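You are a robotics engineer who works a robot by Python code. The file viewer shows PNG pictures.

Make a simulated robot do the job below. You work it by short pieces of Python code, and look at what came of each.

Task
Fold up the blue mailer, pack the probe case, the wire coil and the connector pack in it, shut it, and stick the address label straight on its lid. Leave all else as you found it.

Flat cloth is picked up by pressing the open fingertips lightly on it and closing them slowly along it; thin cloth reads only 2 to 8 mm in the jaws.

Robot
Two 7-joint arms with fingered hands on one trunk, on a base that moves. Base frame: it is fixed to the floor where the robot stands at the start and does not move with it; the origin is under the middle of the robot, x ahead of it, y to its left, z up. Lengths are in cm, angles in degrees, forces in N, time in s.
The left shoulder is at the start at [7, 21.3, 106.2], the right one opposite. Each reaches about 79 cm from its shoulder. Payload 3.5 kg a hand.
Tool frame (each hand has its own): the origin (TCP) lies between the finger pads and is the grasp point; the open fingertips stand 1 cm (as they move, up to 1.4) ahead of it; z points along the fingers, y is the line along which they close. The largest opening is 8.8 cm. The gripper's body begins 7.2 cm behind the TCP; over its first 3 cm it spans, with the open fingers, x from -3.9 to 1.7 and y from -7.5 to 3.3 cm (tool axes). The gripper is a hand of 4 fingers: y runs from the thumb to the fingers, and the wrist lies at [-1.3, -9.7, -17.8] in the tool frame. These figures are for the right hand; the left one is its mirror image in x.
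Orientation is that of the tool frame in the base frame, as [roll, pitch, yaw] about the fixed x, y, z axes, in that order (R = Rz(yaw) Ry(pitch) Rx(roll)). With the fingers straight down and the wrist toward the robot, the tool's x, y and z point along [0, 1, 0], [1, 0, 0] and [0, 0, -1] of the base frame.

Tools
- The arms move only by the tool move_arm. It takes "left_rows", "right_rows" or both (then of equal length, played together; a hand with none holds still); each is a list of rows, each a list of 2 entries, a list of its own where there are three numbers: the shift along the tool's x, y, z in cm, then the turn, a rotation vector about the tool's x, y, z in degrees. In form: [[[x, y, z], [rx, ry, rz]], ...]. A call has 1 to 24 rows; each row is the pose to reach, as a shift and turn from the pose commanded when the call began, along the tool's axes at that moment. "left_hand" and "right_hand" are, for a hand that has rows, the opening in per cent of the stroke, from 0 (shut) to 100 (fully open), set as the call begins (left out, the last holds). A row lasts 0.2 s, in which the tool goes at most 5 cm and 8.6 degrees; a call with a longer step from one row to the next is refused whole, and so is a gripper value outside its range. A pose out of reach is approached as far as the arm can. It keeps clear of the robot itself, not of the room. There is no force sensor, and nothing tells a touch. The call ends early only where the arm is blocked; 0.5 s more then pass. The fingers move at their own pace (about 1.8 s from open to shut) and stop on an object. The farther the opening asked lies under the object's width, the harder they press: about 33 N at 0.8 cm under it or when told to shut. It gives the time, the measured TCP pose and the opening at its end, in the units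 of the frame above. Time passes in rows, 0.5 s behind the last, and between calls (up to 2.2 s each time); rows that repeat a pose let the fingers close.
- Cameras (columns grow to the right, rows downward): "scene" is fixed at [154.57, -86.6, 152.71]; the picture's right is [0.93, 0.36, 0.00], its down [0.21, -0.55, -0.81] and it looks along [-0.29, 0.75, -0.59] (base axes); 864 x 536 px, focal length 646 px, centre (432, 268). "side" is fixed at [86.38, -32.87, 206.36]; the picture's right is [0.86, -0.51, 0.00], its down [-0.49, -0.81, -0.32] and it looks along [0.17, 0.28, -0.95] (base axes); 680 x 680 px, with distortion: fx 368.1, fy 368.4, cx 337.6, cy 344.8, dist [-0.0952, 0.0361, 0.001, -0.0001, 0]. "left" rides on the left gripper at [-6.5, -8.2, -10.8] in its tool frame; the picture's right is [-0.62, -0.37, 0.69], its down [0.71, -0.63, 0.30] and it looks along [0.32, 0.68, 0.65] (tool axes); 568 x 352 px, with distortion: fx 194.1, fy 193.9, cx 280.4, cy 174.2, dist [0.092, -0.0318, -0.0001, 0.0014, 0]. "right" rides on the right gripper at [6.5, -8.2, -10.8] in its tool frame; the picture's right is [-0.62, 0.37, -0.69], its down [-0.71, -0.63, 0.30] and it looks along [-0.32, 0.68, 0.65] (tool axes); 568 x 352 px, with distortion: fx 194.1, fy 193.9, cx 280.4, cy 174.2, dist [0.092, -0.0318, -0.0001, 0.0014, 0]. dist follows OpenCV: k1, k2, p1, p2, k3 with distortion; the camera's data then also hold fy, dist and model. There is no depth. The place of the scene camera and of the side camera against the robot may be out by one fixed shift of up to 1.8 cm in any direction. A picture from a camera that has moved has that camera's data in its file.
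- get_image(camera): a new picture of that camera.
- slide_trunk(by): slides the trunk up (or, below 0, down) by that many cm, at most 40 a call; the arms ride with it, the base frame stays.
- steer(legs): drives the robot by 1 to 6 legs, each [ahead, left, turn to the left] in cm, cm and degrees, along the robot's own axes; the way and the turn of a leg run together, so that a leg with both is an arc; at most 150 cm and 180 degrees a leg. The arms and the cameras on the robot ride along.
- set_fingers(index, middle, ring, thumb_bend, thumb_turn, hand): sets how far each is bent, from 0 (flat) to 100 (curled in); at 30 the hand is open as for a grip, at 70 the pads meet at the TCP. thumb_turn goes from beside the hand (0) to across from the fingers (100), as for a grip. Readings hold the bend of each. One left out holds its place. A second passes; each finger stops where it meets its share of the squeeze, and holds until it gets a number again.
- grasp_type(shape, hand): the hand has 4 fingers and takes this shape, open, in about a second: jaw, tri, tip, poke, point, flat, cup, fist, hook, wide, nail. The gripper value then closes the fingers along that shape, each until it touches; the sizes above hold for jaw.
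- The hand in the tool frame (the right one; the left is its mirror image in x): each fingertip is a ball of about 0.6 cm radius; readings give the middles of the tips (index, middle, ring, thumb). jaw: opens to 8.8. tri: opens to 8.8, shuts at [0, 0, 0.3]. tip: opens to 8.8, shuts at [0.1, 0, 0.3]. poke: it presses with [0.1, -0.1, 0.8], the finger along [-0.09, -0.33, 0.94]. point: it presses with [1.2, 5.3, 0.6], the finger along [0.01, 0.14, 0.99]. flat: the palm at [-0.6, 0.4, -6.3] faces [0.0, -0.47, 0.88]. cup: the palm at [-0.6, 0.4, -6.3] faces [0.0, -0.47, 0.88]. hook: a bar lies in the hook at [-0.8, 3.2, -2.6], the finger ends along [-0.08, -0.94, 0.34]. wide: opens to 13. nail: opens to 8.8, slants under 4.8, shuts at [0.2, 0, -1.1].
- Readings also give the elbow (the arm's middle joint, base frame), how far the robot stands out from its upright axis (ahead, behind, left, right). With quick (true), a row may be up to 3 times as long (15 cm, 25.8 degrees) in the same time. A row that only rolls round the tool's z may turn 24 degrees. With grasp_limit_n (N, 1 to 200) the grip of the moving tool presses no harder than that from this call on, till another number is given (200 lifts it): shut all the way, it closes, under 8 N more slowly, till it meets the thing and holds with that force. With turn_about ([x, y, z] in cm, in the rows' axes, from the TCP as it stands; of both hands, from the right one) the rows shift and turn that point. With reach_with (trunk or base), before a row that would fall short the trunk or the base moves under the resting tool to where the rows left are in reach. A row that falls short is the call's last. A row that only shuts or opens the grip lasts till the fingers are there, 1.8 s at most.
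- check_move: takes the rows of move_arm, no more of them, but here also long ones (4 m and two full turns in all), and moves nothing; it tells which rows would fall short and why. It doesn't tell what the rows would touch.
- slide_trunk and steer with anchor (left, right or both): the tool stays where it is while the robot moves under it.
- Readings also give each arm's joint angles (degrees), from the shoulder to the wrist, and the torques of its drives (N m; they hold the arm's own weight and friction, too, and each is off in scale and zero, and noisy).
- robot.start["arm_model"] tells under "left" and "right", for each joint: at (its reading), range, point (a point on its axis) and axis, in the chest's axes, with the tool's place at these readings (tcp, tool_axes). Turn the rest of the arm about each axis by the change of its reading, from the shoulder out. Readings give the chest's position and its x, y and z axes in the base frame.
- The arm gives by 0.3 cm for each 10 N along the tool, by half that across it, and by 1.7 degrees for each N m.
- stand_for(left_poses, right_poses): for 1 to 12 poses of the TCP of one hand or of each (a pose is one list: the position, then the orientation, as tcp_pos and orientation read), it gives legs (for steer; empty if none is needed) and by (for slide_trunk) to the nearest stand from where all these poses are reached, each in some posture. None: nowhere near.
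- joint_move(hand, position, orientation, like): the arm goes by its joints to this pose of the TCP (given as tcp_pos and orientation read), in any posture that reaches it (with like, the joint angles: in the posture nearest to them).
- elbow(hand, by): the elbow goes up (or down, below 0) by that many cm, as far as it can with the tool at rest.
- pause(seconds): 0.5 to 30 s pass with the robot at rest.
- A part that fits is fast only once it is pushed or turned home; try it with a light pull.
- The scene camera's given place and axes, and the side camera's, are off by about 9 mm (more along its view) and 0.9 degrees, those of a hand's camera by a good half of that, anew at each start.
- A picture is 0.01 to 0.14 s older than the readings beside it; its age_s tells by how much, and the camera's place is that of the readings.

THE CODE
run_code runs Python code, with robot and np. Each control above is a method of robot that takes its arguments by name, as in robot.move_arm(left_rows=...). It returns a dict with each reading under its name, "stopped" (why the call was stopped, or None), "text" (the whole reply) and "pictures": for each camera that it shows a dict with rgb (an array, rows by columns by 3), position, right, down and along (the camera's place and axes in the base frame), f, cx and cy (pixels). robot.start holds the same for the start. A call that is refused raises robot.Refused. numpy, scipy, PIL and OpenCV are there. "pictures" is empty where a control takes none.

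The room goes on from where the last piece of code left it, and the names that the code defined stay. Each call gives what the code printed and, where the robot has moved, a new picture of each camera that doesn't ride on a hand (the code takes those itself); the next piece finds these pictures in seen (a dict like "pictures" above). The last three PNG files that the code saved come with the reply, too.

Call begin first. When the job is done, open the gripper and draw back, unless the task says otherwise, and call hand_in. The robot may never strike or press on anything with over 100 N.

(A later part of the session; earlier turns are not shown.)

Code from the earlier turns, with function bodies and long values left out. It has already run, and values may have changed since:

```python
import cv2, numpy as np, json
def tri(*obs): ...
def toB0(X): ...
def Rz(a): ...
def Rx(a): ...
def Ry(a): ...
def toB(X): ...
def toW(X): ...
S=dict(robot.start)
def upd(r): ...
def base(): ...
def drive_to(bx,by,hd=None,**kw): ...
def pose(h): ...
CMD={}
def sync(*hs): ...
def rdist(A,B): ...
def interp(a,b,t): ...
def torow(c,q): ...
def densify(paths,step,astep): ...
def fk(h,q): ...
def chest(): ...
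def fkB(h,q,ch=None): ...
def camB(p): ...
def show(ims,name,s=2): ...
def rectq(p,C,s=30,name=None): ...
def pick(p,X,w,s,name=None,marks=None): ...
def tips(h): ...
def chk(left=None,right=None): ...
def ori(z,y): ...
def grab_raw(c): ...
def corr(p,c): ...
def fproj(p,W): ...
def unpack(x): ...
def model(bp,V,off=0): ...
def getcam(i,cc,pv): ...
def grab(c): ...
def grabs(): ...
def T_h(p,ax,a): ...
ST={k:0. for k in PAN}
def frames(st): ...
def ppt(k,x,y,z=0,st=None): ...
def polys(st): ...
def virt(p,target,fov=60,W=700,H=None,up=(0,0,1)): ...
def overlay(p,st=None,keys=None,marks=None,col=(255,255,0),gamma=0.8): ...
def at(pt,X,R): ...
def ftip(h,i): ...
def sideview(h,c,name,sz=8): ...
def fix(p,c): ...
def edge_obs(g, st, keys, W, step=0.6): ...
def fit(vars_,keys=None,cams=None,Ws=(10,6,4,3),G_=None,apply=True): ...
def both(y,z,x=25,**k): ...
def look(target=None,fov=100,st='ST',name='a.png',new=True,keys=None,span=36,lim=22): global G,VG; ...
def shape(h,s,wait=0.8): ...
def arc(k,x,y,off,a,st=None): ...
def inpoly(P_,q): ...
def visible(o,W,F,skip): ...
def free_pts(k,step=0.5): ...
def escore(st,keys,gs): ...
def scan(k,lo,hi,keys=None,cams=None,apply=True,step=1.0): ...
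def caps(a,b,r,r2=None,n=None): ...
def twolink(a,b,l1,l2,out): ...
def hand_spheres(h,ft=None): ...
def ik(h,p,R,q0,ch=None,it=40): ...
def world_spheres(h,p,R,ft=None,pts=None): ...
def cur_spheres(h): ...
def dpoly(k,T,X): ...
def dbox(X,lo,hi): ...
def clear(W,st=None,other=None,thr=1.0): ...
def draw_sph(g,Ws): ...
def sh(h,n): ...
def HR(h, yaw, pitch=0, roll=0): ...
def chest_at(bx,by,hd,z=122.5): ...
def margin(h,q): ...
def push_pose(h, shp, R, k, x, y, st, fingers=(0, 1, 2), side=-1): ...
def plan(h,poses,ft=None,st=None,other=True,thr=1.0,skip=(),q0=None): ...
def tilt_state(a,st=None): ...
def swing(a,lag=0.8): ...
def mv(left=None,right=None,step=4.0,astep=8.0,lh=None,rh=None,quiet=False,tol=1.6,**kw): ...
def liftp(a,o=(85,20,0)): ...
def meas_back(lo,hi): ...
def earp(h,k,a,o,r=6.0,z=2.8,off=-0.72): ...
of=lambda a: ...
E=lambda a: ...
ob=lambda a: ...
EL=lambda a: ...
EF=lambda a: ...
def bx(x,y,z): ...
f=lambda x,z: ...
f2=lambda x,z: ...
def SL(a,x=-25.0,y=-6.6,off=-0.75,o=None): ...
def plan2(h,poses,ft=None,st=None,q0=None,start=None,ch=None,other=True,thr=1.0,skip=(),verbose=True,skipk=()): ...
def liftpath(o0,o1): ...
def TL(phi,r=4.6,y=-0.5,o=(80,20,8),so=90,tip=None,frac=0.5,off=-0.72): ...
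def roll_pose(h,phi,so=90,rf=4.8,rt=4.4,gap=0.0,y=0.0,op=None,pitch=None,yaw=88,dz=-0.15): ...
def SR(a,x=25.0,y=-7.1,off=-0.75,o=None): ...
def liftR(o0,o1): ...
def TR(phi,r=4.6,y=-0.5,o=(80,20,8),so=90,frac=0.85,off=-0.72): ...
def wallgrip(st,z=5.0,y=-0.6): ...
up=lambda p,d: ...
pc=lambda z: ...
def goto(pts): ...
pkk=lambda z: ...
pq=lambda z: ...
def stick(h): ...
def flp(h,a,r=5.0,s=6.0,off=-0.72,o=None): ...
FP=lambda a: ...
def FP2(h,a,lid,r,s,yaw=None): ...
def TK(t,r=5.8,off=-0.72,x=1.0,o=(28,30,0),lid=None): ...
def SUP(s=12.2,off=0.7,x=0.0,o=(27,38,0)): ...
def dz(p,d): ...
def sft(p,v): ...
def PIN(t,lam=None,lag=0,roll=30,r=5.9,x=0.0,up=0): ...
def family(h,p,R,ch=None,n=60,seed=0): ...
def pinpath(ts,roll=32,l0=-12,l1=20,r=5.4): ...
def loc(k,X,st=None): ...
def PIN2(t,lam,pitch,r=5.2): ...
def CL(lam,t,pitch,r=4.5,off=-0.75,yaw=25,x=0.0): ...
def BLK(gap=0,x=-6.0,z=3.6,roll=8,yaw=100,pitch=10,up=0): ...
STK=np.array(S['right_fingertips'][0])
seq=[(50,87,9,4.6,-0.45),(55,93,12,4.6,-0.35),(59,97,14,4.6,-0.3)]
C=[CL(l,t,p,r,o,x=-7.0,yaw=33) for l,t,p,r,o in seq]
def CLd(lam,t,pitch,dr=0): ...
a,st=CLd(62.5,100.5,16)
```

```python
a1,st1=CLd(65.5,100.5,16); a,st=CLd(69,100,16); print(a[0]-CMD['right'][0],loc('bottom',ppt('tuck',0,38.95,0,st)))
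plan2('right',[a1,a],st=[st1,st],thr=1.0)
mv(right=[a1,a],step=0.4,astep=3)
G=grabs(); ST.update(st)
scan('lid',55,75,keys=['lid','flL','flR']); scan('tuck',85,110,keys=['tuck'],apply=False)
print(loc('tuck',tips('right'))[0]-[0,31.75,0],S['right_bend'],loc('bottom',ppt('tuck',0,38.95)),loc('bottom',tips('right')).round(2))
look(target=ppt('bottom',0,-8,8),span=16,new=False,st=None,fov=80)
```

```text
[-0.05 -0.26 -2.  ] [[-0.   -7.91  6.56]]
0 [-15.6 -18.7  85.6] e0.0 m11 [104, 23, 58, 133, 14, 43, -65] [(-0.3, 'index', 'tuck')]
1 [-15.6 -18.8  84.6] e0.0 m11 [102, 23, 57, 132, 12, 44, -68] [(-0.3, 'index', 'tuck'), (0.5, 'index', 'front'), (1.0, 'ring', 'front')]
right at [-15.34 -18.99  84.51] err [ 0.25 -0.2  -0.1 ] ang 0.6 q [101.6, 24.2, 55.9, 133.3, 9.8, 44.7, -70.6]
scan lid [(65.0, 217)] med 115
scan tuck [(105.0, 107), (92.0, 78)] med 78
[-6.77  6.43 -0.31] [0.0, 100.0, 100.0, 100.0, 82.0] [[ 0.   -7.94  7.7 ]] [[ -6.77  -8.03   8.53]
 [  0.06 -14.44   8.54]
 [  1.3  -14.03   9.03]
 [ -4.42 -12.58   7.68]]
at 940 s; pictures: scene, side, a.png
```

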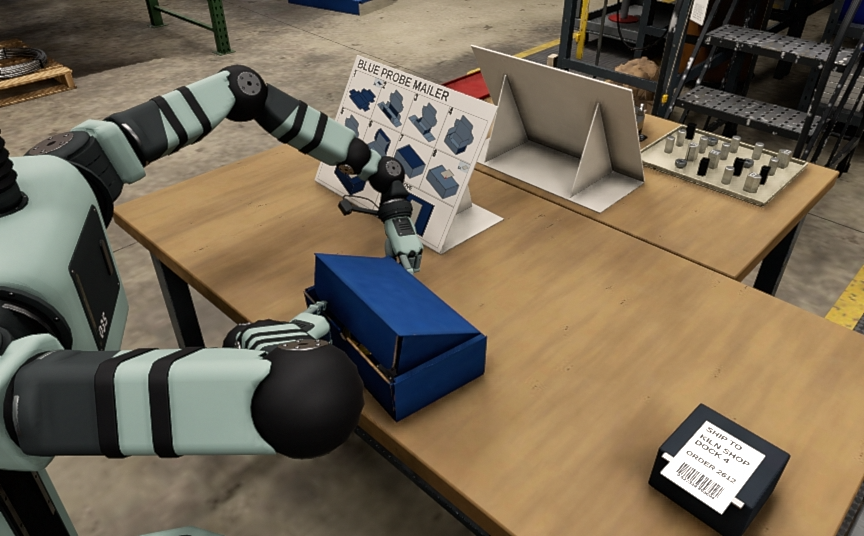

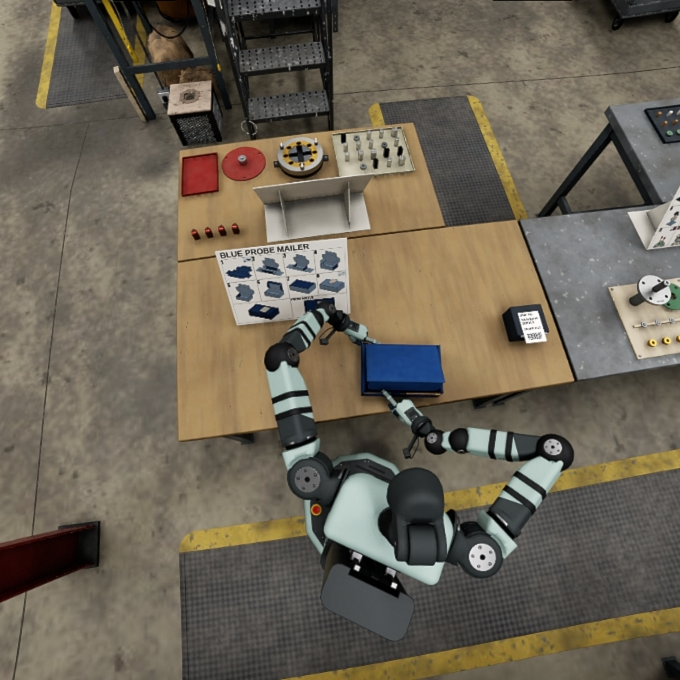

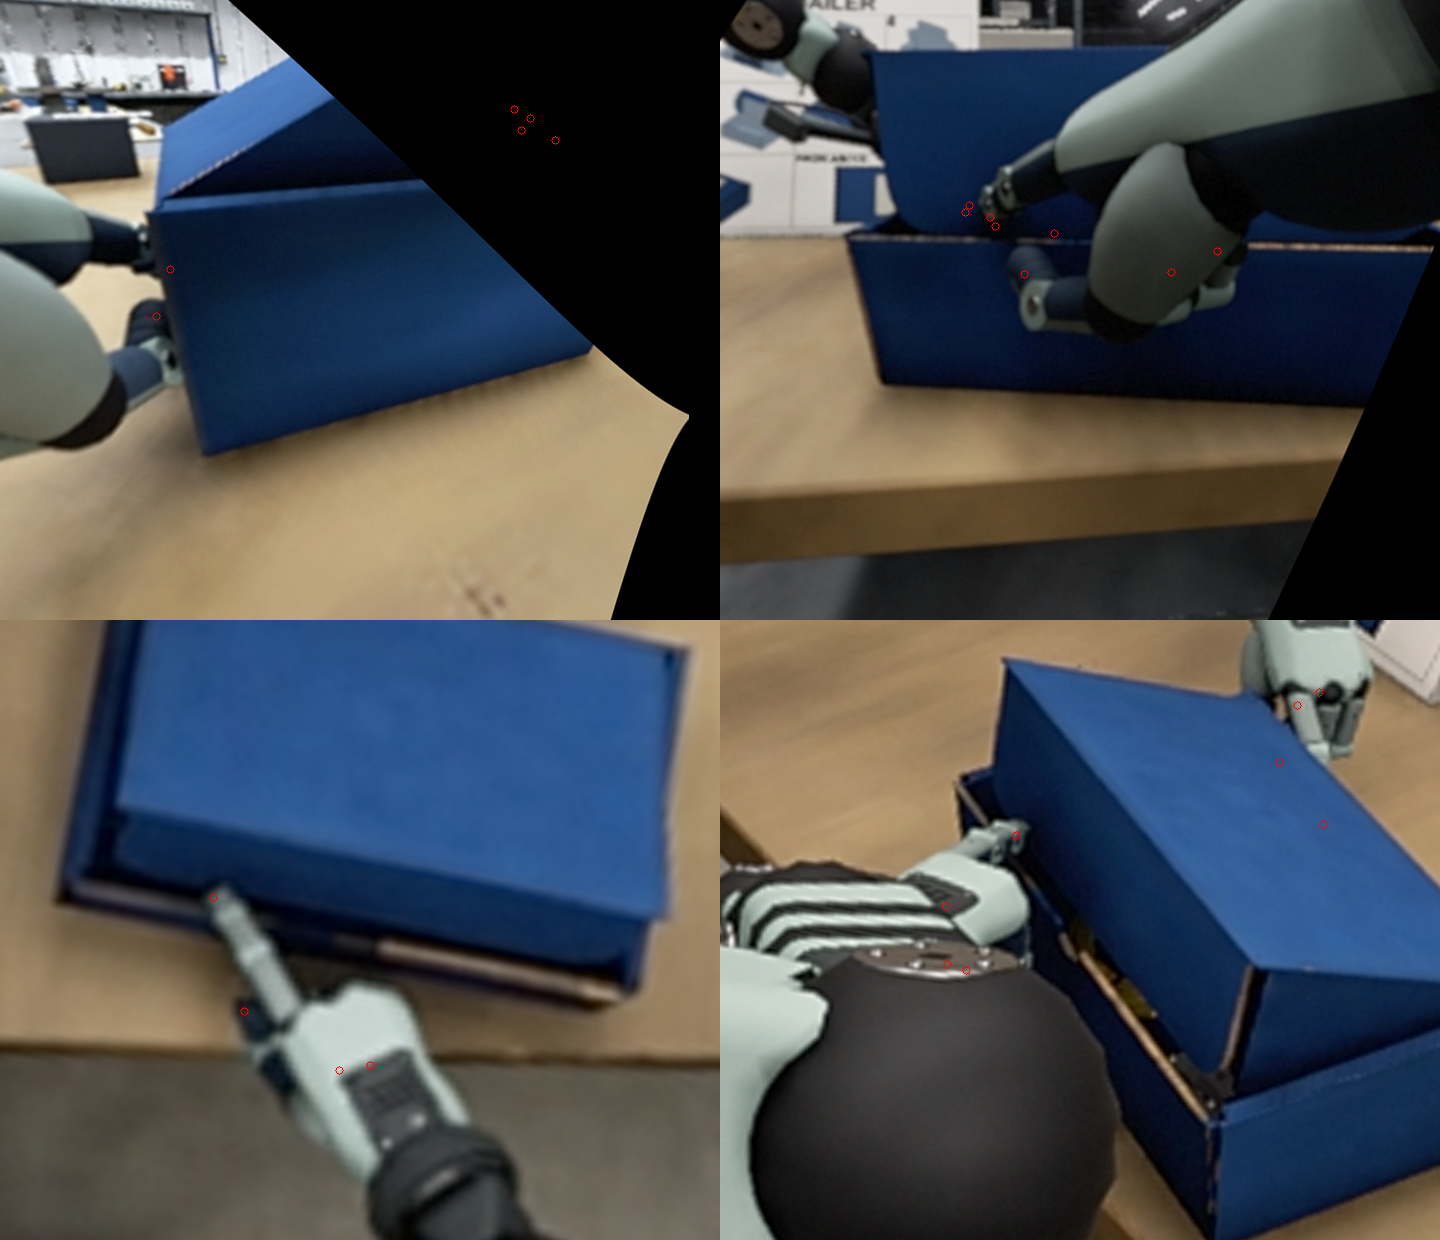

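```python
ST['tuck']=104.5
Bk=[CLd(l,t,p)[0] for l,t,p in [(58,97,14),(48,86,8),(38,76,2),(30,68,-3)]]
last=Bk[-1]
Bk+=[sft(last,[0,0,1.5]),sft(last,[0.5,-1,5])]
plan2('right',Bk,thr=None)
mv(right=Bk,step=1.0,astep=3)
G=grabs(); ST.update(lid=27,tuck=66,back=88)
scan('lid',5,50,keys=['lid','flL','flR']); scan('tuck',45,90,keys=['tuck'])
fit(['x','y','th','back','lid','tuck'],['soL','soR','lid','tuck','flL','flR','back'],Ws=(6,4,3))
look(target=[-14,-6,92],span=24,new=False)
```

```text
0 [-15.6 -19.4  87.3] e0.0 m8 [110, 21, 59, 135, 21, 41, -55] []
1 [-15.5 -19.7  91.9] e0.0 m8 [123, 18, 65, 135, 33, 26, -37] []
2 [-15.1 -18.9  96.6] e0.0 m11 [131, 18, 70, 130, 38, 8, -32] []
3 [-14.8 -17.5 100.3] e0.0 m18 [136, 16, 72, 121, 42, -6, -32] []
4 [-14.8 -17.5 101.8] e0.0 m24 [137, 16, 73, 120, 42, -9, -32] []
5 [-14.3 -18.5 105.3] e0.0 m24 [142, 19, 76, 120, 44, -15, -32] []
right at [-13.92 -18.6  105.15] err [ 0.38 -0.11 -0.1 ] ang 0.6 q [141.1, 20.8, 76.1, 121.3, 44.1, -13.5, -31.9]
scan lid [(45.0, 188), (23.0, 77), (30.0, 48)] med 51
scan tuck [(74.0, 120)] med 75
fit {'x': -11.17, 'y': -5.91, 'th': -8.85, 'back': 92.2, 'lid': 40.52, 'tuck': 72.21} rms 0.73 {'lid': 149, 'back': 104, 'soR': 23, 'flR': 36, 'flL': 22, 'tuck': 69, 'soL': 12}
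at 946 s; pictures: scene, side, a.png
```

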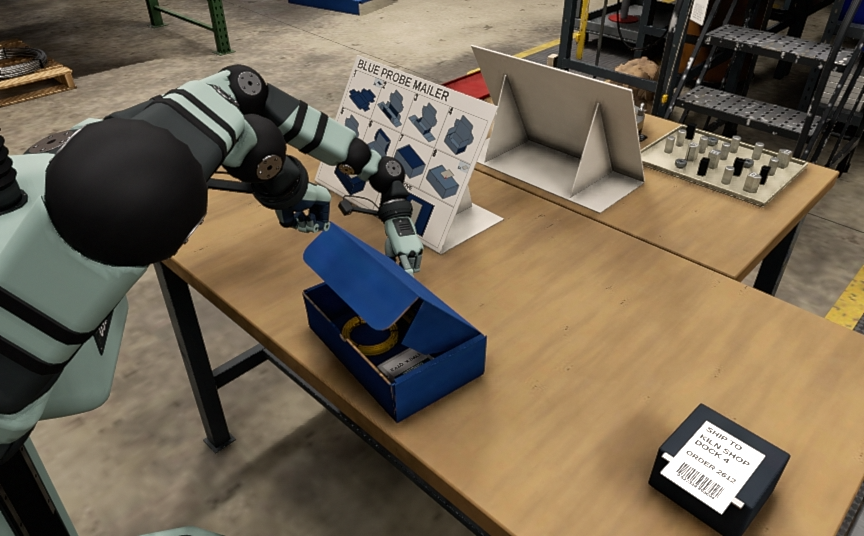

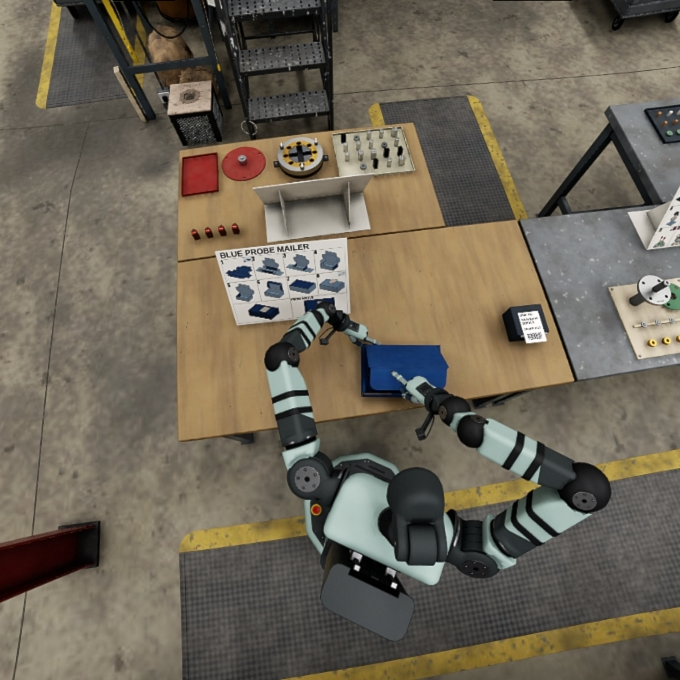

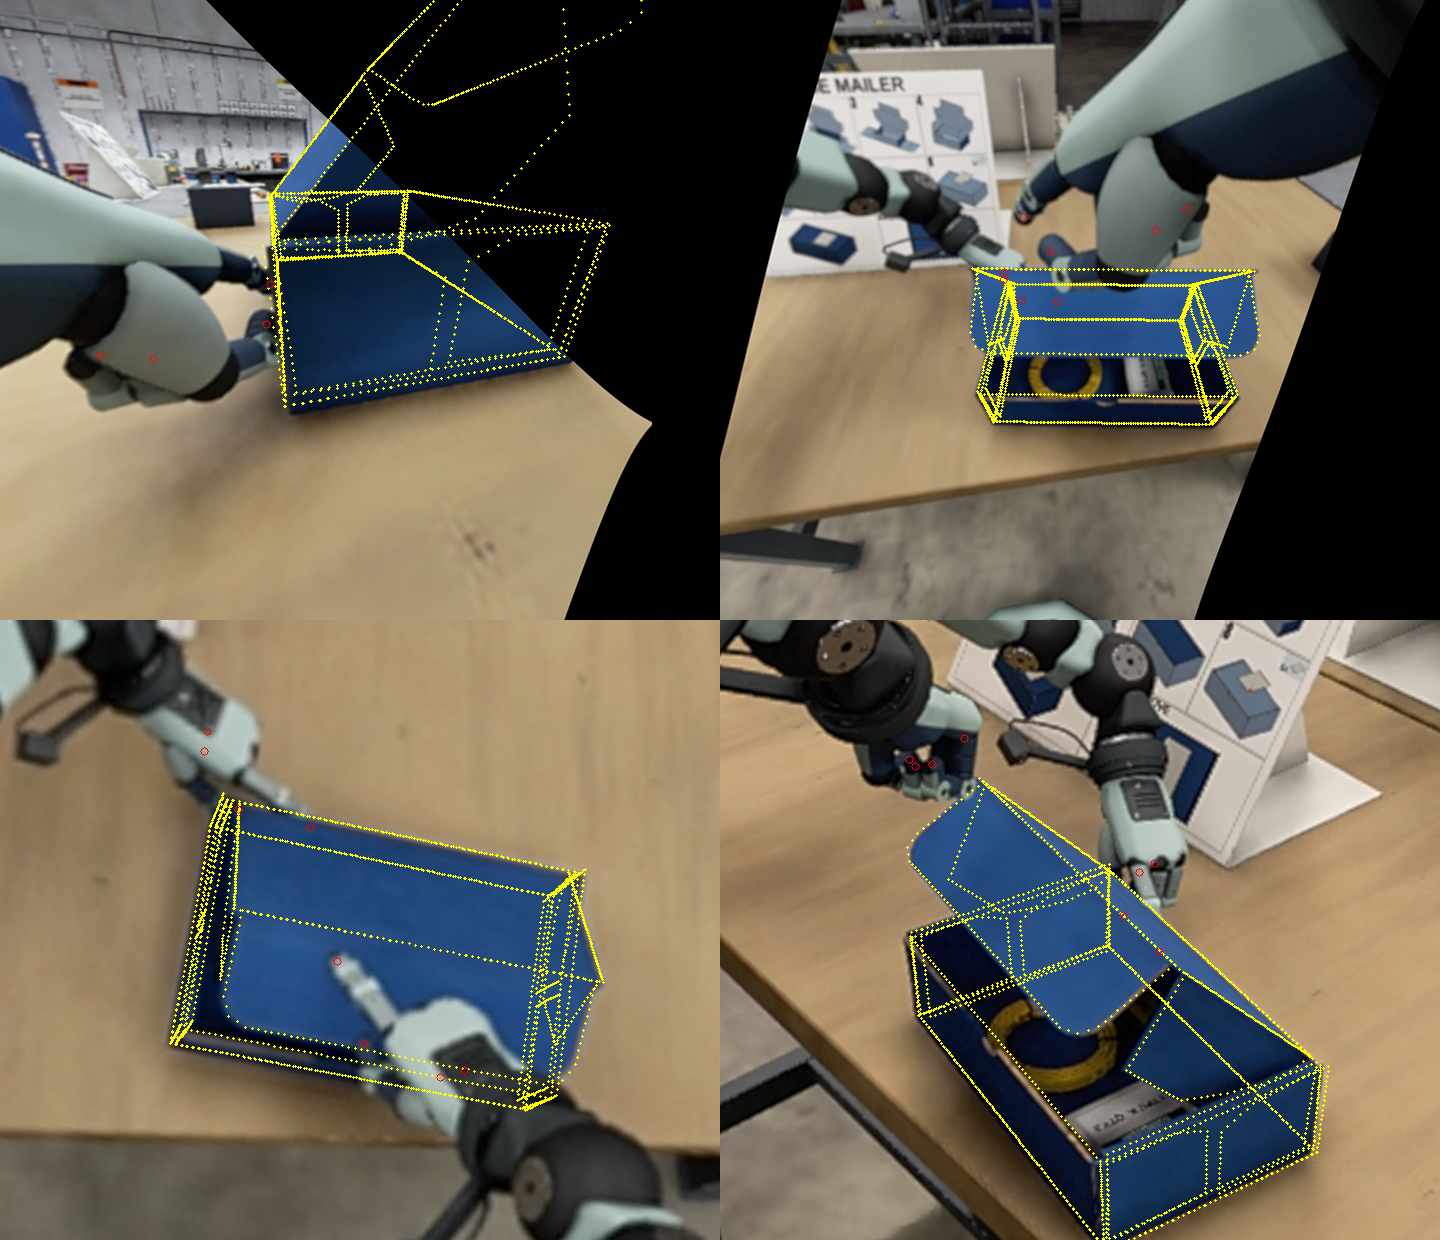

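```python
ST.update(back=89.5,lid=43.2,y=-6.25)
fit(['x','y','th','lid','tuck'],['soL','soR','lid','tuck','flL','flR','back'],Ws=(4,3))
mv(right=sft(CMD['right'],[1,0,5]),quiet=True)
shape('right','jaw'); mv(right=[CMD['right']]*4,rh=100,grasp_limit_n=200,quiet=True)
print(S['right_bend'],S['right_fingertips'])
JW=np.array(S['right_fingertips'])
def HL(lid,p,d=4.0,off=-0.72,yaw=22,x=-8.0,t=None):
    st=dict(ST); st['lid']=lid
    if t is not None: st['tuck']=t
    A=frames(st)['lid'][:3,:3]@np.diag([1,-1,-1])
    return at(JW[0],ppt('lid',x,31.75-d,off,st),A@HR('right',yaw,p)),st
def thumb_at(P_,st,y,z=0.45): return (loc('tuck',P_[0]+P_[1]@np.array([0,y,z]),st)[0]-[0,31.75,0]).round(2)
for p in (30,33,36):
    P_,st=HL(50,p,t=72); print(p,[thumb_at(P_,st,y).tolist() for y in (-5,-3.5,-2.7,-2.2)])
for p in (44,47,50):
    P_,st=HL(62,p,t=99); print(p,[thumb_at(P_,st,y).tolist() for y in (-2.2,-1.7,-1.2)])
l0=ST['lid']
H=[HL(l0,34,off=-3.5),HL(l0,34),HL(52,34),HL(55,47,t=99),HL(62,47,t=99),HL(72,47,t=97)]
F1=JW.copy(); F1[3]=[0,-1.7,0.45]
plan2('right',[h[0] for h in H],st=[h[1] for h in H],ft=[JW]*3+[F1]*3,thr=1.0); chk(right=[h[0] for h in H])
```

```text
fit {'x': -11.21, 'y': -6.26, 'th': -8.82, 'lid': 43.25, 'tuck': 72.24} rms 0.73 {'lid': 149, 'back': 104, 'soR': 25, 'flR': 36, 'flL': 22, 'tuck': 68, 'soL': 10}
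[30.0, 30.0, 30.0, 33.0, 97.0] [[0.45, 4.98, 0.18], [-0.96, 4.88, 0.28], [-2.35, 5.12, 0.04], [0.04, -4.98, 0.11]]
30 [[-4.4, 5.43, -2.15], [-4.88, 4.35, -1.23], [-5.14, 3.77, -0.74], [-5.3, 3.41, -0.44]]
33 [[-4.5, 5.77, -1.76], [-4.97, 4.63, -0.9], [-5.23, 4.02, -0.45], [-5.38, 3.64, -0.16]]
36 [[-4.62, 6.08, -1.36], [-5.07, 4.9, -0.56], [-5.31, 4.26, -0.13], [-5.47, 3.87, 0.13]]
44 [[-5.72, 4.34, -1.14], [-5.85, 4.05, -0.76], [-5.99, 3.76, -0.37]]
47 [[-5.82, 4.63, -0.92], [-5.95, 4.32, -0.55], [-6.08, 4.0, -0.18]]
50 [[-5.93, 4.91, -0.69], [-6.05, 4.57, -0.34], [-6.17, 4.24, 0.01]]
0 [-17.4  -7.  100.1] e0.0 m24 [125, 1, 71, 86, 43, -22, -25] []
1 [-17.7  -9.1  98.2] e0.0 m26 [124, 4, 72, 93, 42, -17, -23] [(-0.1, 'middle', 'lid'), (0.0, 'index', 'lid'), (0.2, 'ring', 'lid')]
2 [-17.9 -10.5  96.3] e0.0 m30 [123, 8, 71, 106, 39, 0, -21] [(-0.1, 'middle', 'lid'), (0.0, 'index', 'lid'), (0.2, 'ring', 'lid')]
3 [-18.3 -10.8  94.5] e0.0 m24 [119, 11, 68, 119, 32, 27, -22] [(-0.1, 'middle', 'lid'), (-0.1, 'thumb', 'tuck'), (0.0, 'index', 'lid'), (0.2, 'ring', 'lid')]
4 [-18.4 -11.5  92.7] e0.0 m20 [115, 11, 65, 124, 27, 41, -28] [(-0.1, 'middle', 'lid'), (-0.1, 'thumb', 'tuck'), (0.0, 'index', 'lid'), (0.2, 'ring', 'lid')]
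5 [-18.5 -12.1  90.2] e0.0 m17 [107, 11, 54, 127, 0, 57, -55] [(-0.3, 'thumb', 'tuck'), (-0.1, 'middle', 'lid'), (0.0, 'index', 'lid'), (0.2, 'ring', 'lid'), (0.2, 'thumb', 'front')]
every row is in reach
right fingertips at the last pose, as now bent (base frame): [[111.6, -14.7, 92.4], [113.0, -15.0, 92.1], [114.4, -15.1, 92.2], [109.9, -23.2, 87.5]]
at 949 s; pictures: scene, side
```

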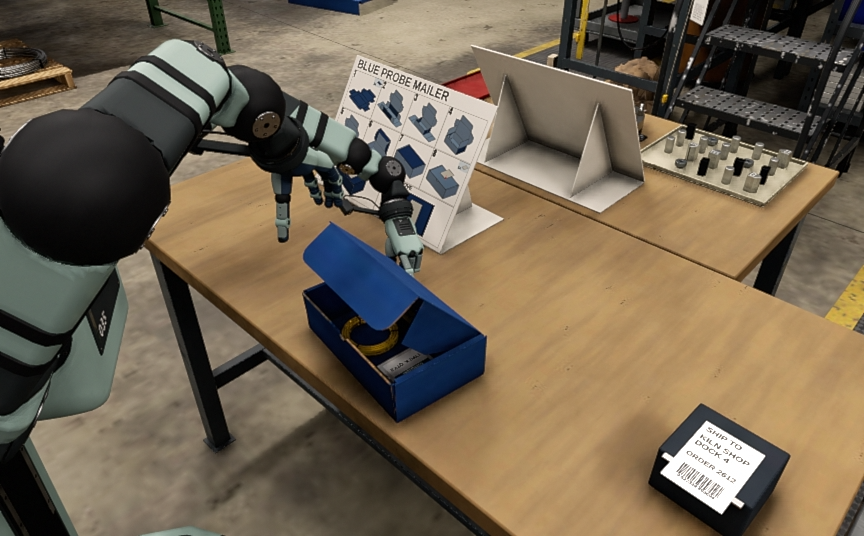

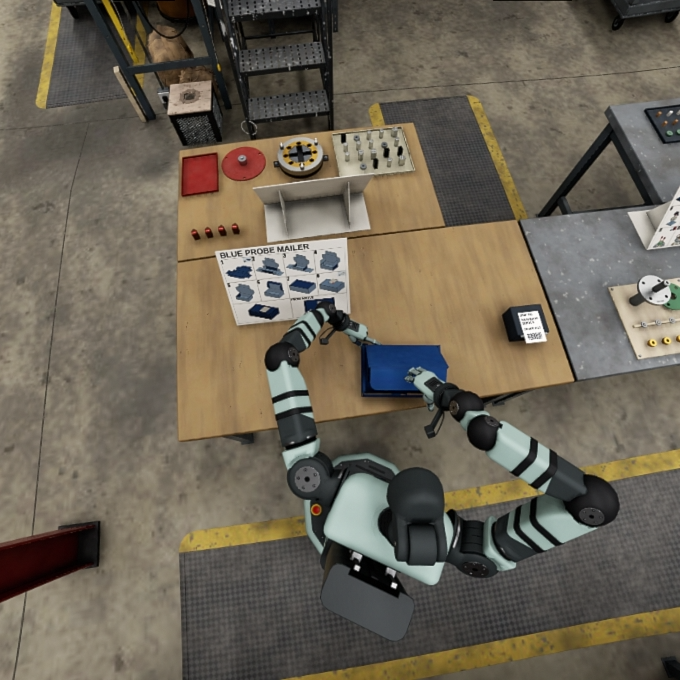

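```python
X0=-8.7
mv(right=[HL(l0,32,off=-4,x=X0)[0]],quiet=True)
mv(right=[HL(l0,32,x=X0)[0],HL(48,32,x=X0)[0],HL(53,32,x=X0)[0]],step=1.0,astep=4)
upd(robot.set_fingers(thumb_bend=50,hand='right')); print(S['right_bend'],S['right_fingertips'])
mv(right=HL(54,40,x=X0)[0],step=0.5,astep=2)
upd(robot.set_fingers(thumb_bend=58,hand='right')); print(S['right_bend'],S['right_fingertips'])
G=grabs(); ST.update(lid=54,tuck=90)
scan('lid',40,70,keys=['lid','flL','flR']); scan('tuck',70,110,keys=['tuck'])
print(loc('tuck',tips('right'))[3]-[0,31.75,0],loc('lid',tips('right'))[:3].round(2)-[0,31.75,0],loc('bottom',ppt('tuck',0,38.95)))
look(target=[-14,-8,90],span=19,new=False)
```

```text
right at [-18.3  -10.68  96.15] err [ 0.31 -0.21 -0.08] ang 0.2 q [123.0, 7.1, 71.9, 106.3, 40.3, -0.8, -20.9]
[30.0, 30.0, 30.0, 55.0, 97.0] [[0.45, 4.98, 0.18], [-0.92, 5.02, 0.48], [-2.35, 5.12, 0.04], [0.3, -2.94, 0.28]]
right at [-18.63 -10.77  95.  ] err [ 0.16 -0.13 -0.31] ang 0.3 q [121.4, 9.4, 70.3, 114.4, 36.4, 14.2, -19.7]
[30.0, 30.0, 30.0, 49.0, 98.0] [[0.45, 4.98, 0.18], [-0.98, 5.02, 0.42], [-2.35, 5.12, 0.04], [0.33, -2.55, 0.29]]
scan lid [(54.0, 192), (40.0, 91)] med 93
scan tuck [(87.0, 81), (72.0, 57), (110.0, 25)] med 52
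[-6.26  4.58 -0.92] [[-8.5  -4.06 -0.43]
 [-7.25 -4.77 -0.27]
 [-5.92 -5.13 -0.62]] [[-0.   -9.09 11.55]]
at 959 s; pictures: scene, side, a.png
```

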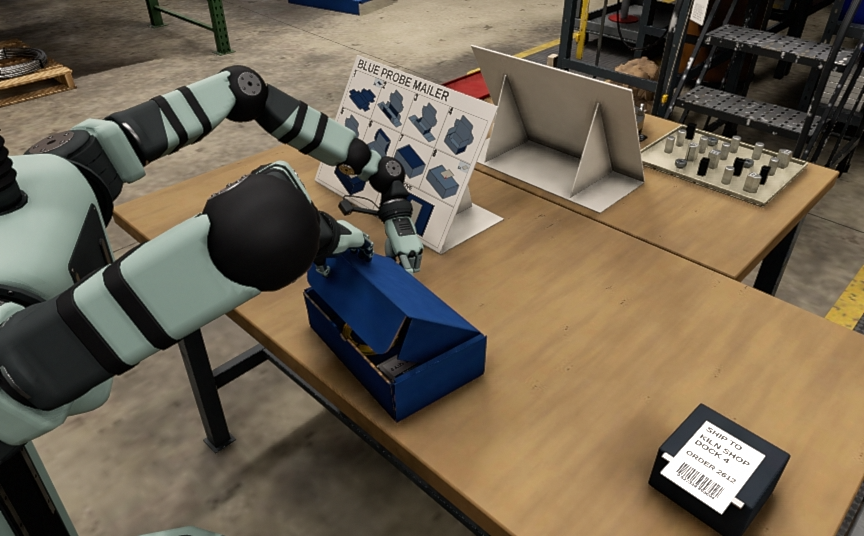

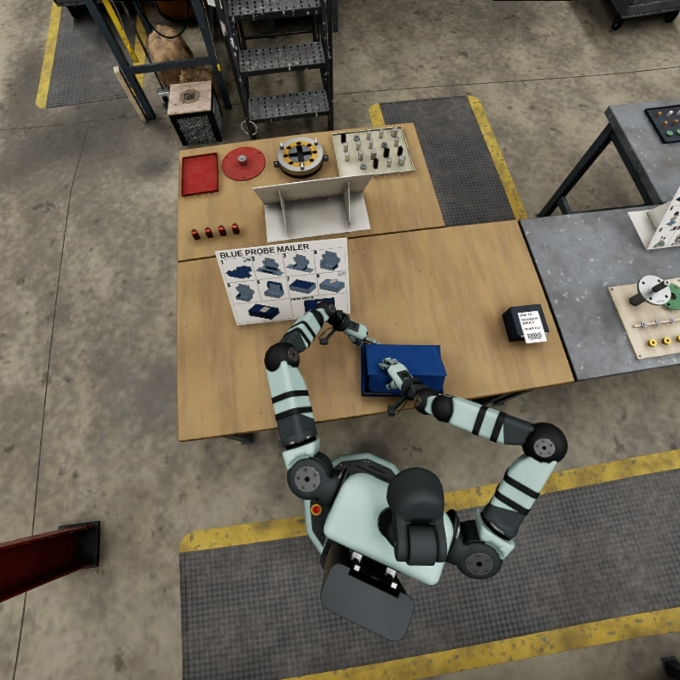

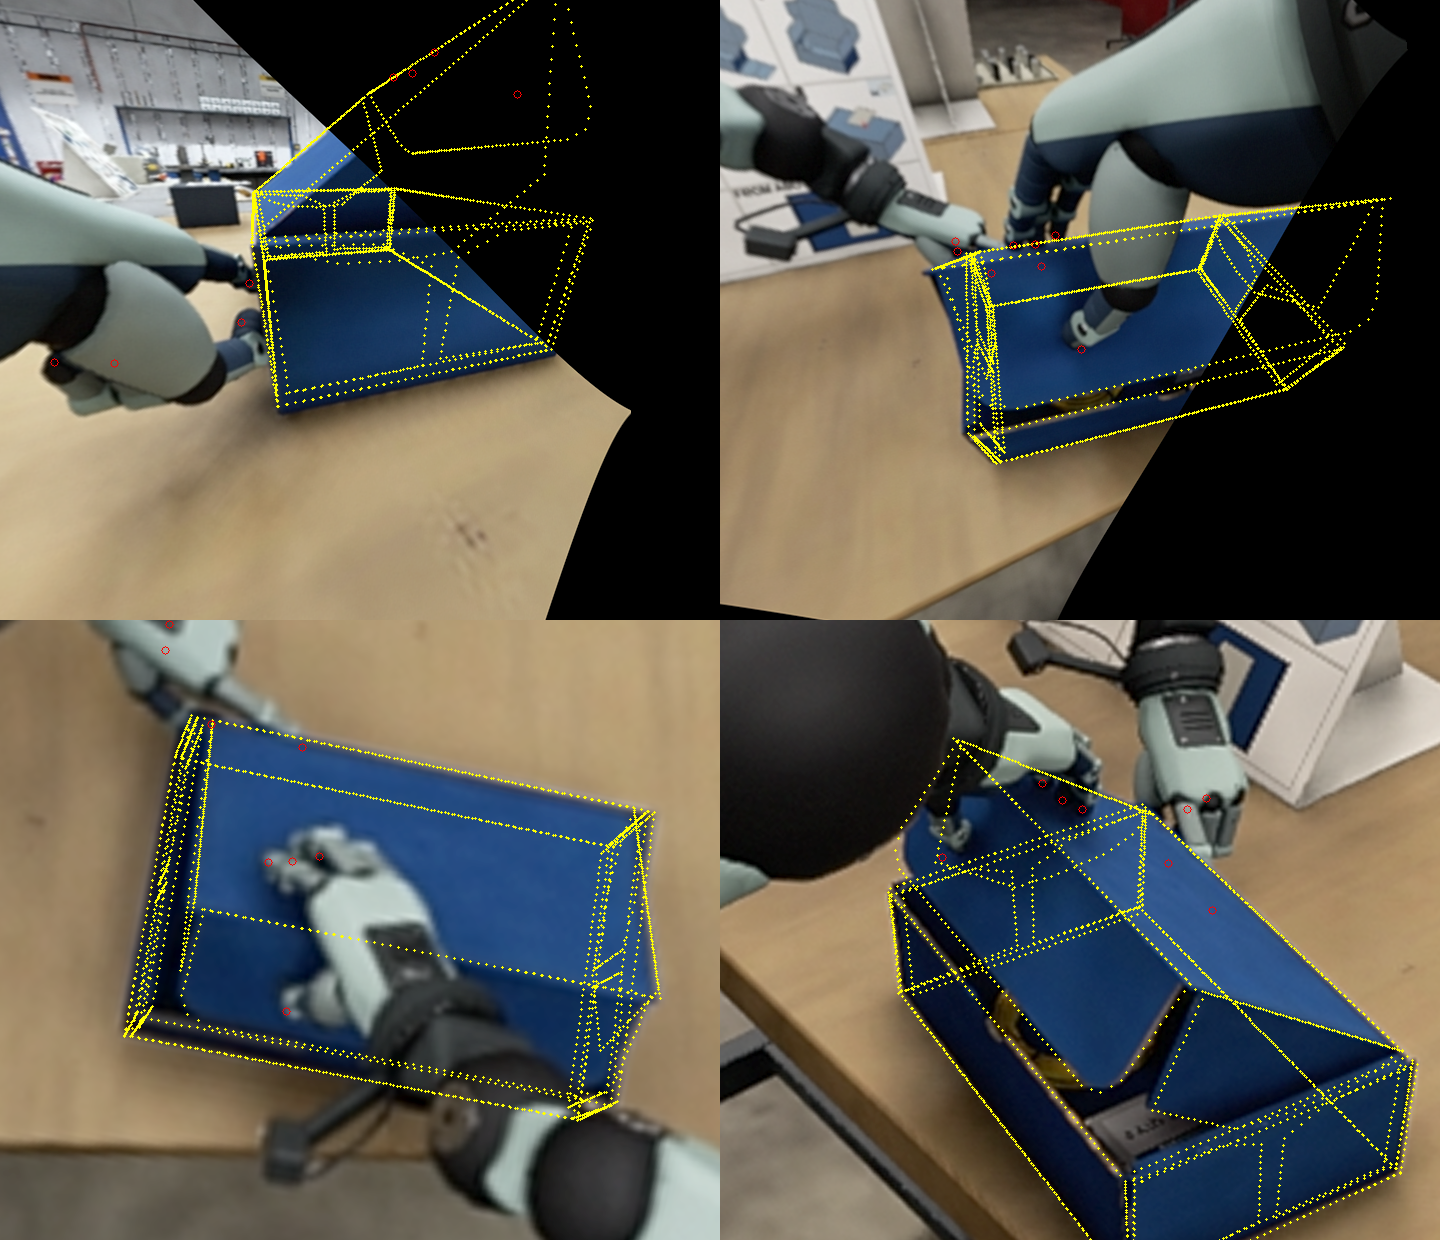

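```python
mv(right=[HL(57,46,x=X0)[0],HL(61,50,x=X0)[0]],step=0.5,astep=2)
G=grabs(); ST.update(lid=61,tuck=98)
scan('lid',50,70,keys=['lid','flL','flR']); scan('tuck',80,110,keys=['tuck'])
print(S['right_fingertips'],loc('tuck',tips('right'))[3]-[0,31.75,0],loc('lid',tips('right'))[:3].round(2)-[0,31.75,0],loc('bottom',ppt('tuck',0,38.95)))
look(target=ppt('bottom',0,-8,8),span=16,new=False,st=None,fov=80)
```

```text
right at [-18.87 -11.31  92.67] err [ 0.23 -0.09 -0.09] ang 0.3 q [113.6, 11.3, 64.8, 125.1, 25.3, 44.9, -29.0]
scan lid [(62.0, 171)] med 103
scan tuck [(97.0, 69), (85.0, 60), (109.0, 18)] med 50
[[0.45, 4.98, 0.18], [-0.79, 4.87, 0.47], [-2.35, 5.12, 0.04], [0.07, -1.78, 0.23]] [-6.5   4.3  -0.45] [[-8.45 -3.99 -0.84]
 [-7.36 -4.6  -0.56]
 [-5.85 -5.03 -1.01]] [[-0.   -8.35  8.54]]
at 961 s; pictures: scene, side, a.png
```

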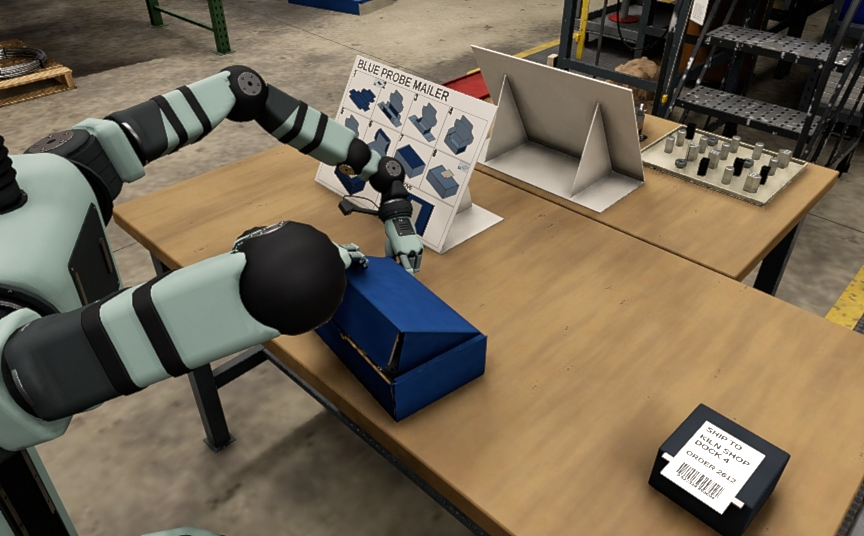

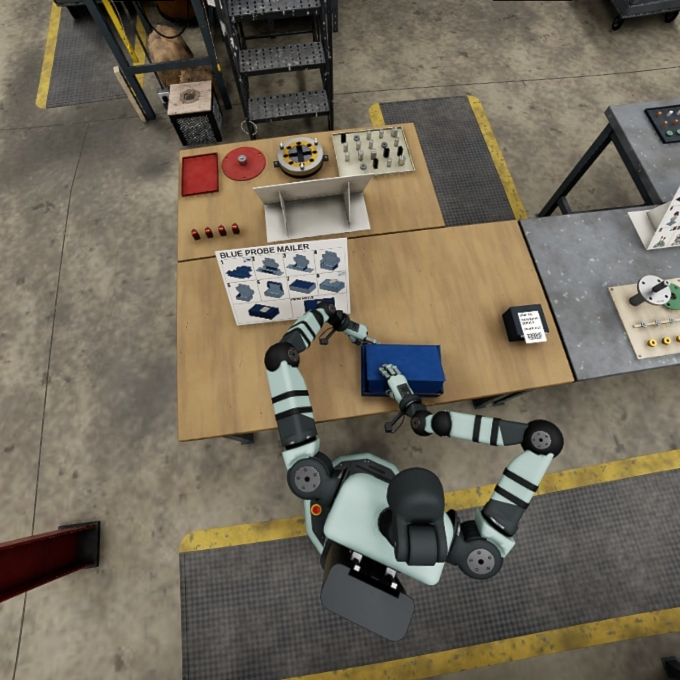

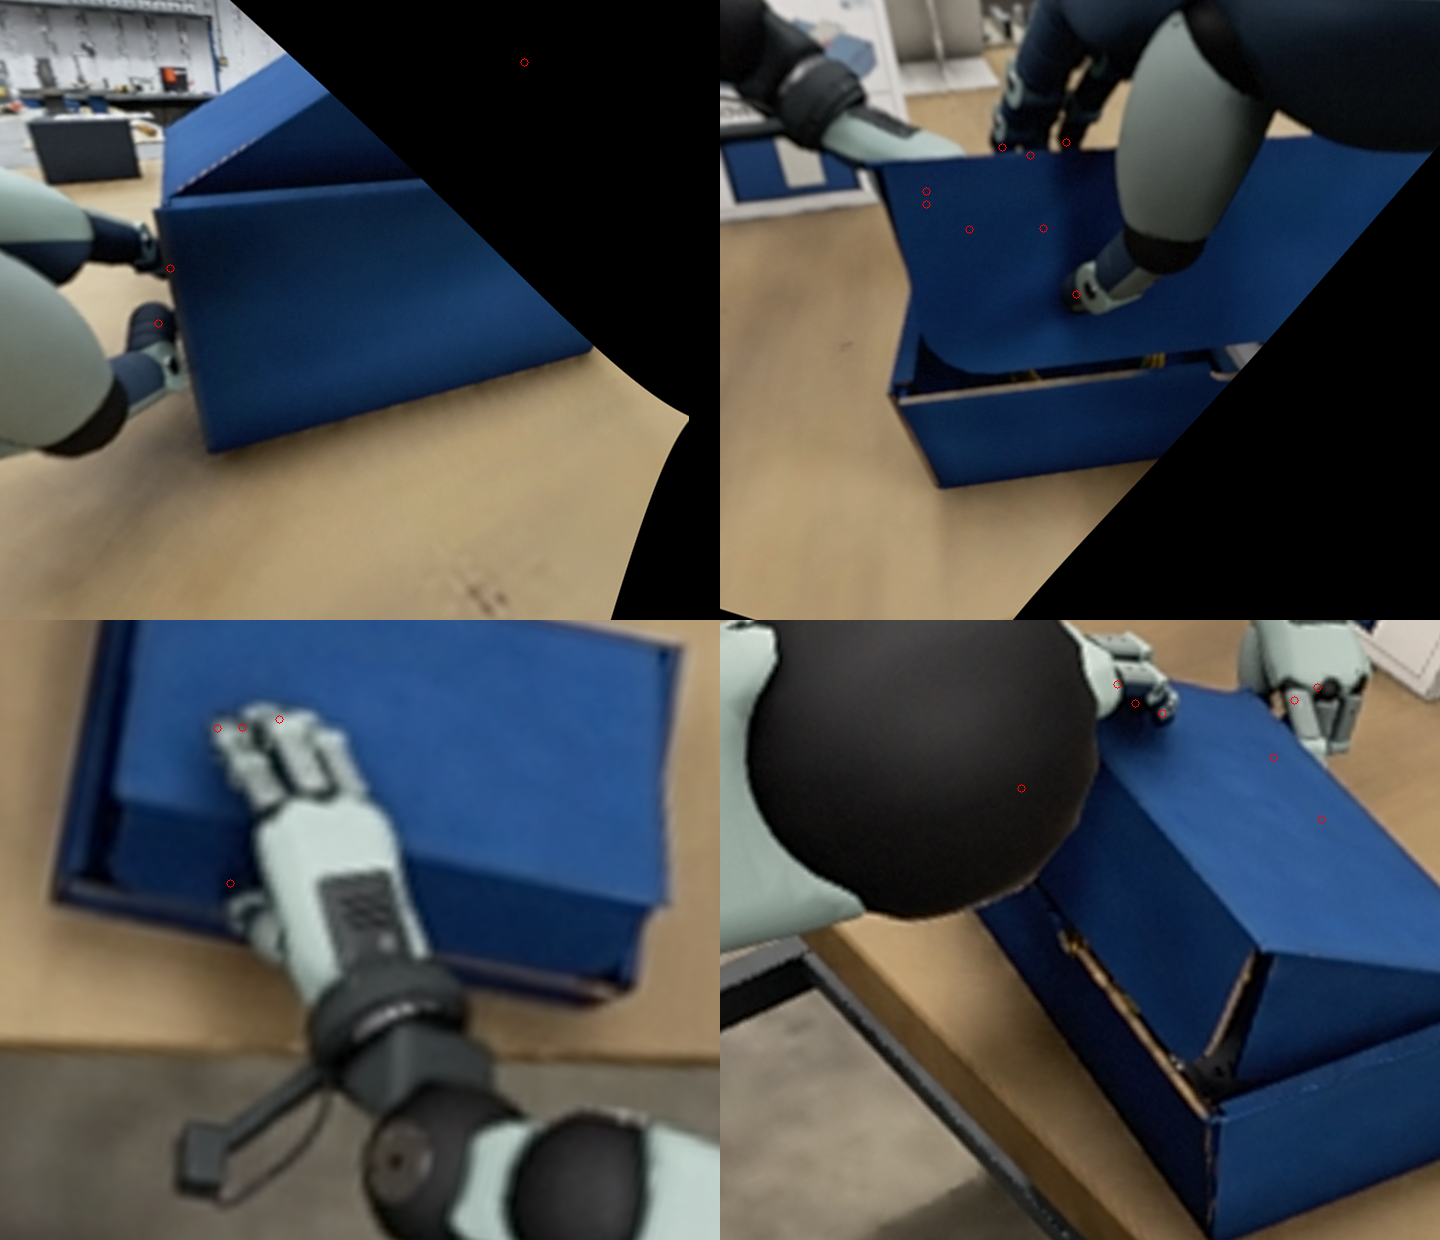

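```python
mv(right=[HL(61.5,55,x=X0)[0]],step=0.5,astep=2)
G=grabs()
scan('lid',50,70,keys=['lid','flL','flR']); scan('tuck',88,110,keys=['tuck'])
print(S['right_fingertips'],loc('tuck',tips('right'))[3]-[0,31.75,0],loc('lid',tips('right'))[:3].round(2)-[0,31.75,0],loc('bottom',ppt('tuck',0,38.95)))
look(target=ppt('bottom',0,-8,8),span=16,new=False,st=None,fov=80)
```

```text
right at [-18.91 -11.22  91.96] err [ 0.3  -0.12 -0.28] ang 0.4 q [109.9, 11.7, 61.3, 126.5, 14.8, 54.0, -38.8]
scan lid [(64.0, 171)] med 108
scan tuck [(100.0, 73), (92.0, 57), (88.0, 55)] med 54
[[0.45, 4.98, 0.18], [-0.79, 4.87, 0.47], [-2.35, 5.12, 0.04], [0.07, -1.78, 0.23]] [-6.6   4.47 -0.33] [[-8.36 -4.09 -0.97]
 [-7.27 -4.7  -0.69]
 [-5.74 -5.1  -1.12]] [[-0.   -8.01  7.84]]
at 963 s; pictures: scene, side, a.png
```

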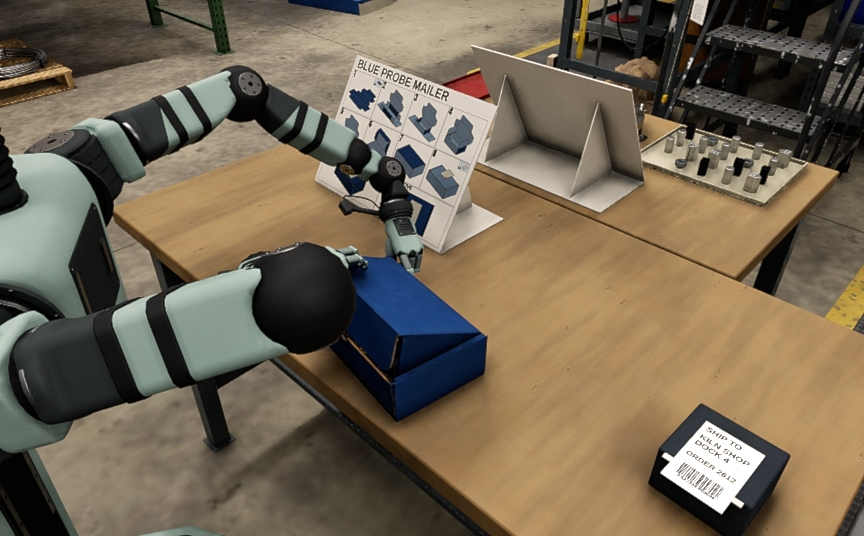

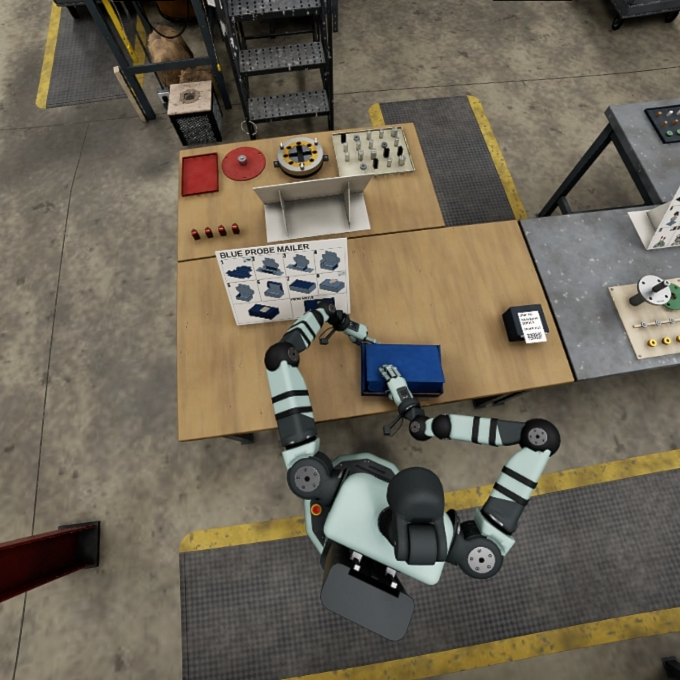

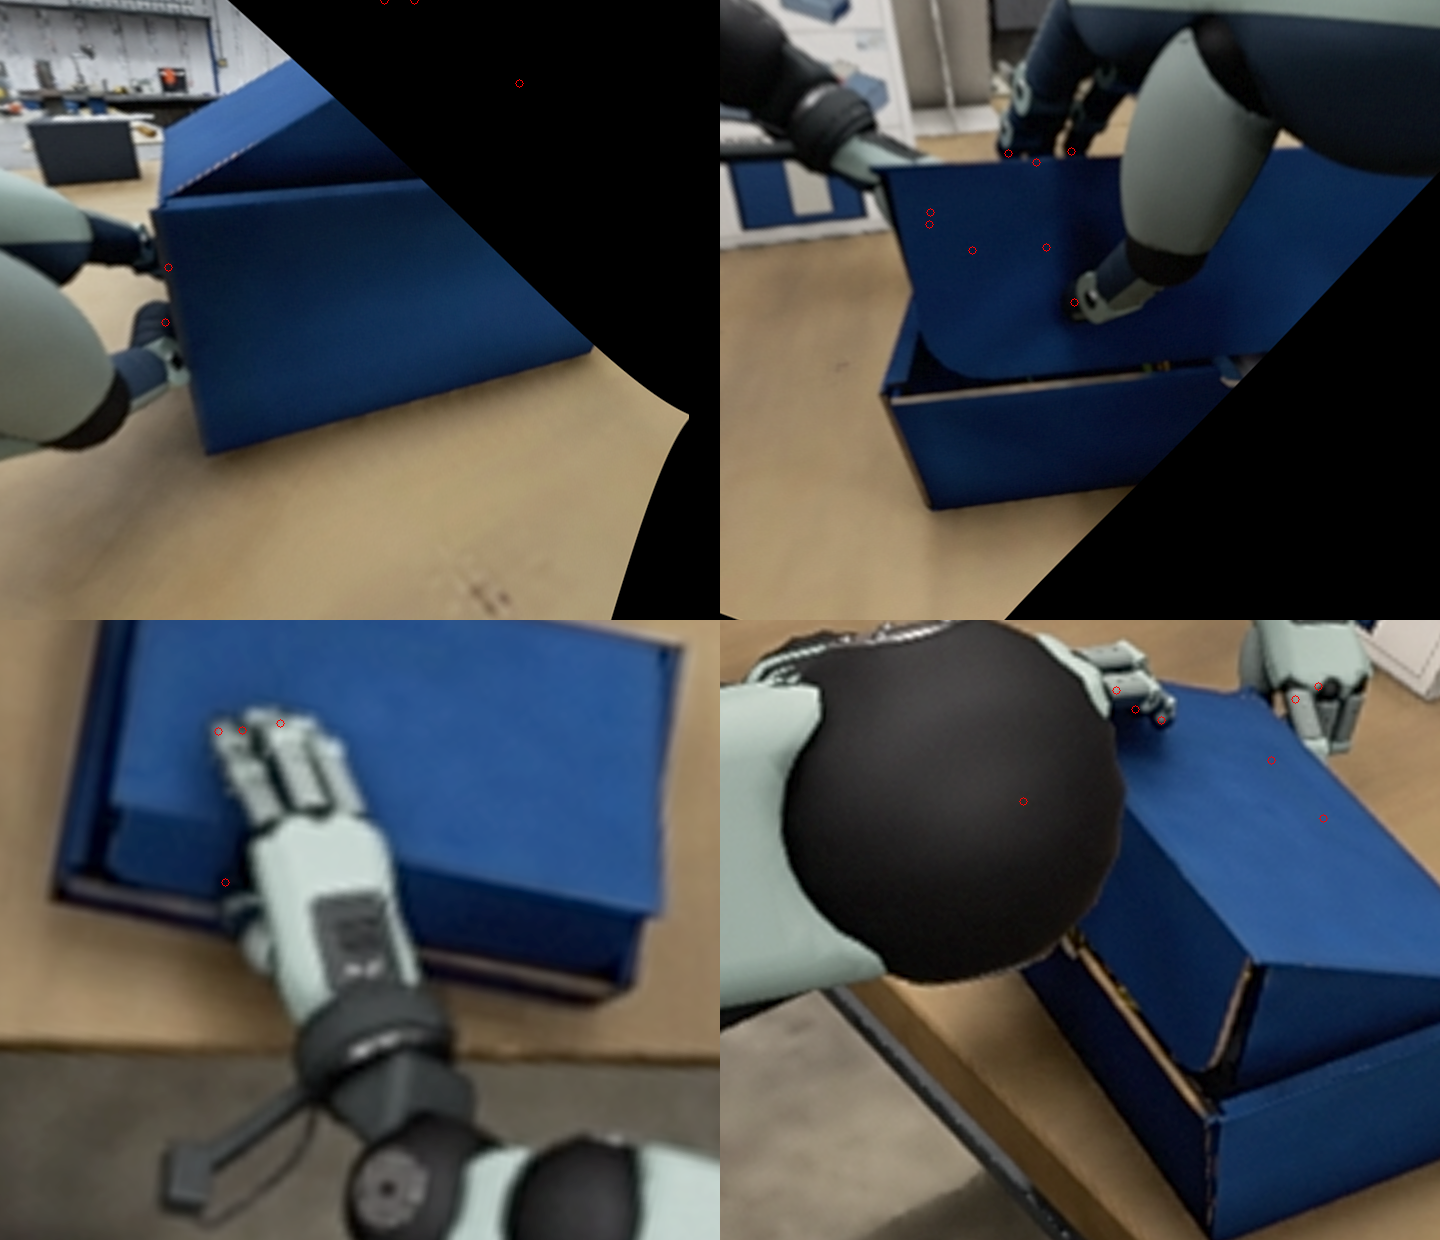

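```python
mv(right=[HL(64.5,55,x=X0)[0],HL(68,54.5,x=X0)[0]],step=0.4,astep=2)
G=grabs(); ST.update(lid=69)
scan('lid',58,76,keys=['lid','flL','flR']); scan('tuck',88,110,keys=['tuck'],apply=False)
print(S['right_fingertips'],loc('bottom',tips('right')).round(2),loc('lid',tips('right'))[:3].round(2)-[0,31.75,0],loc('bottom',ppt('tuck',0,38.95)))
look(target=ppt('bottom',0,-8,8),span=16,new=False,st=None,fov=80)
```

```text
right at [-18.91 -11.64  90.65] err [ 0.35 -0.14  0.02] ang 0.5 q [106.7, 9.5, 50.3, 127.2, -13.6, 61.6, -62.3]
scan lid [(70.0, 163)] med 107
scan tuck [(104.0, 52), (96.0, 36), (88.0, 33)] med 33
[[0.45, 4.98, 0.18], [-0.79, 4.87, 0.47], [-2.35, 5.12, 0.04], [0.09, -1.87, 0.25]] [[-8.33 -2.51 12.86]
 [-7.24 -2.04 12.38]
 [-5.71 -1.51 12.65]
 [-6.54 -7.92  9.04]] [[-8.33 -3.98 -1.1 ]
 [-7.24 -4.59 -0.82]
 [-5.71 -4.99 -1.26]] [[-0.   -7.94  6.14]]
at 964 s; pictures: scene, side, a.png
```

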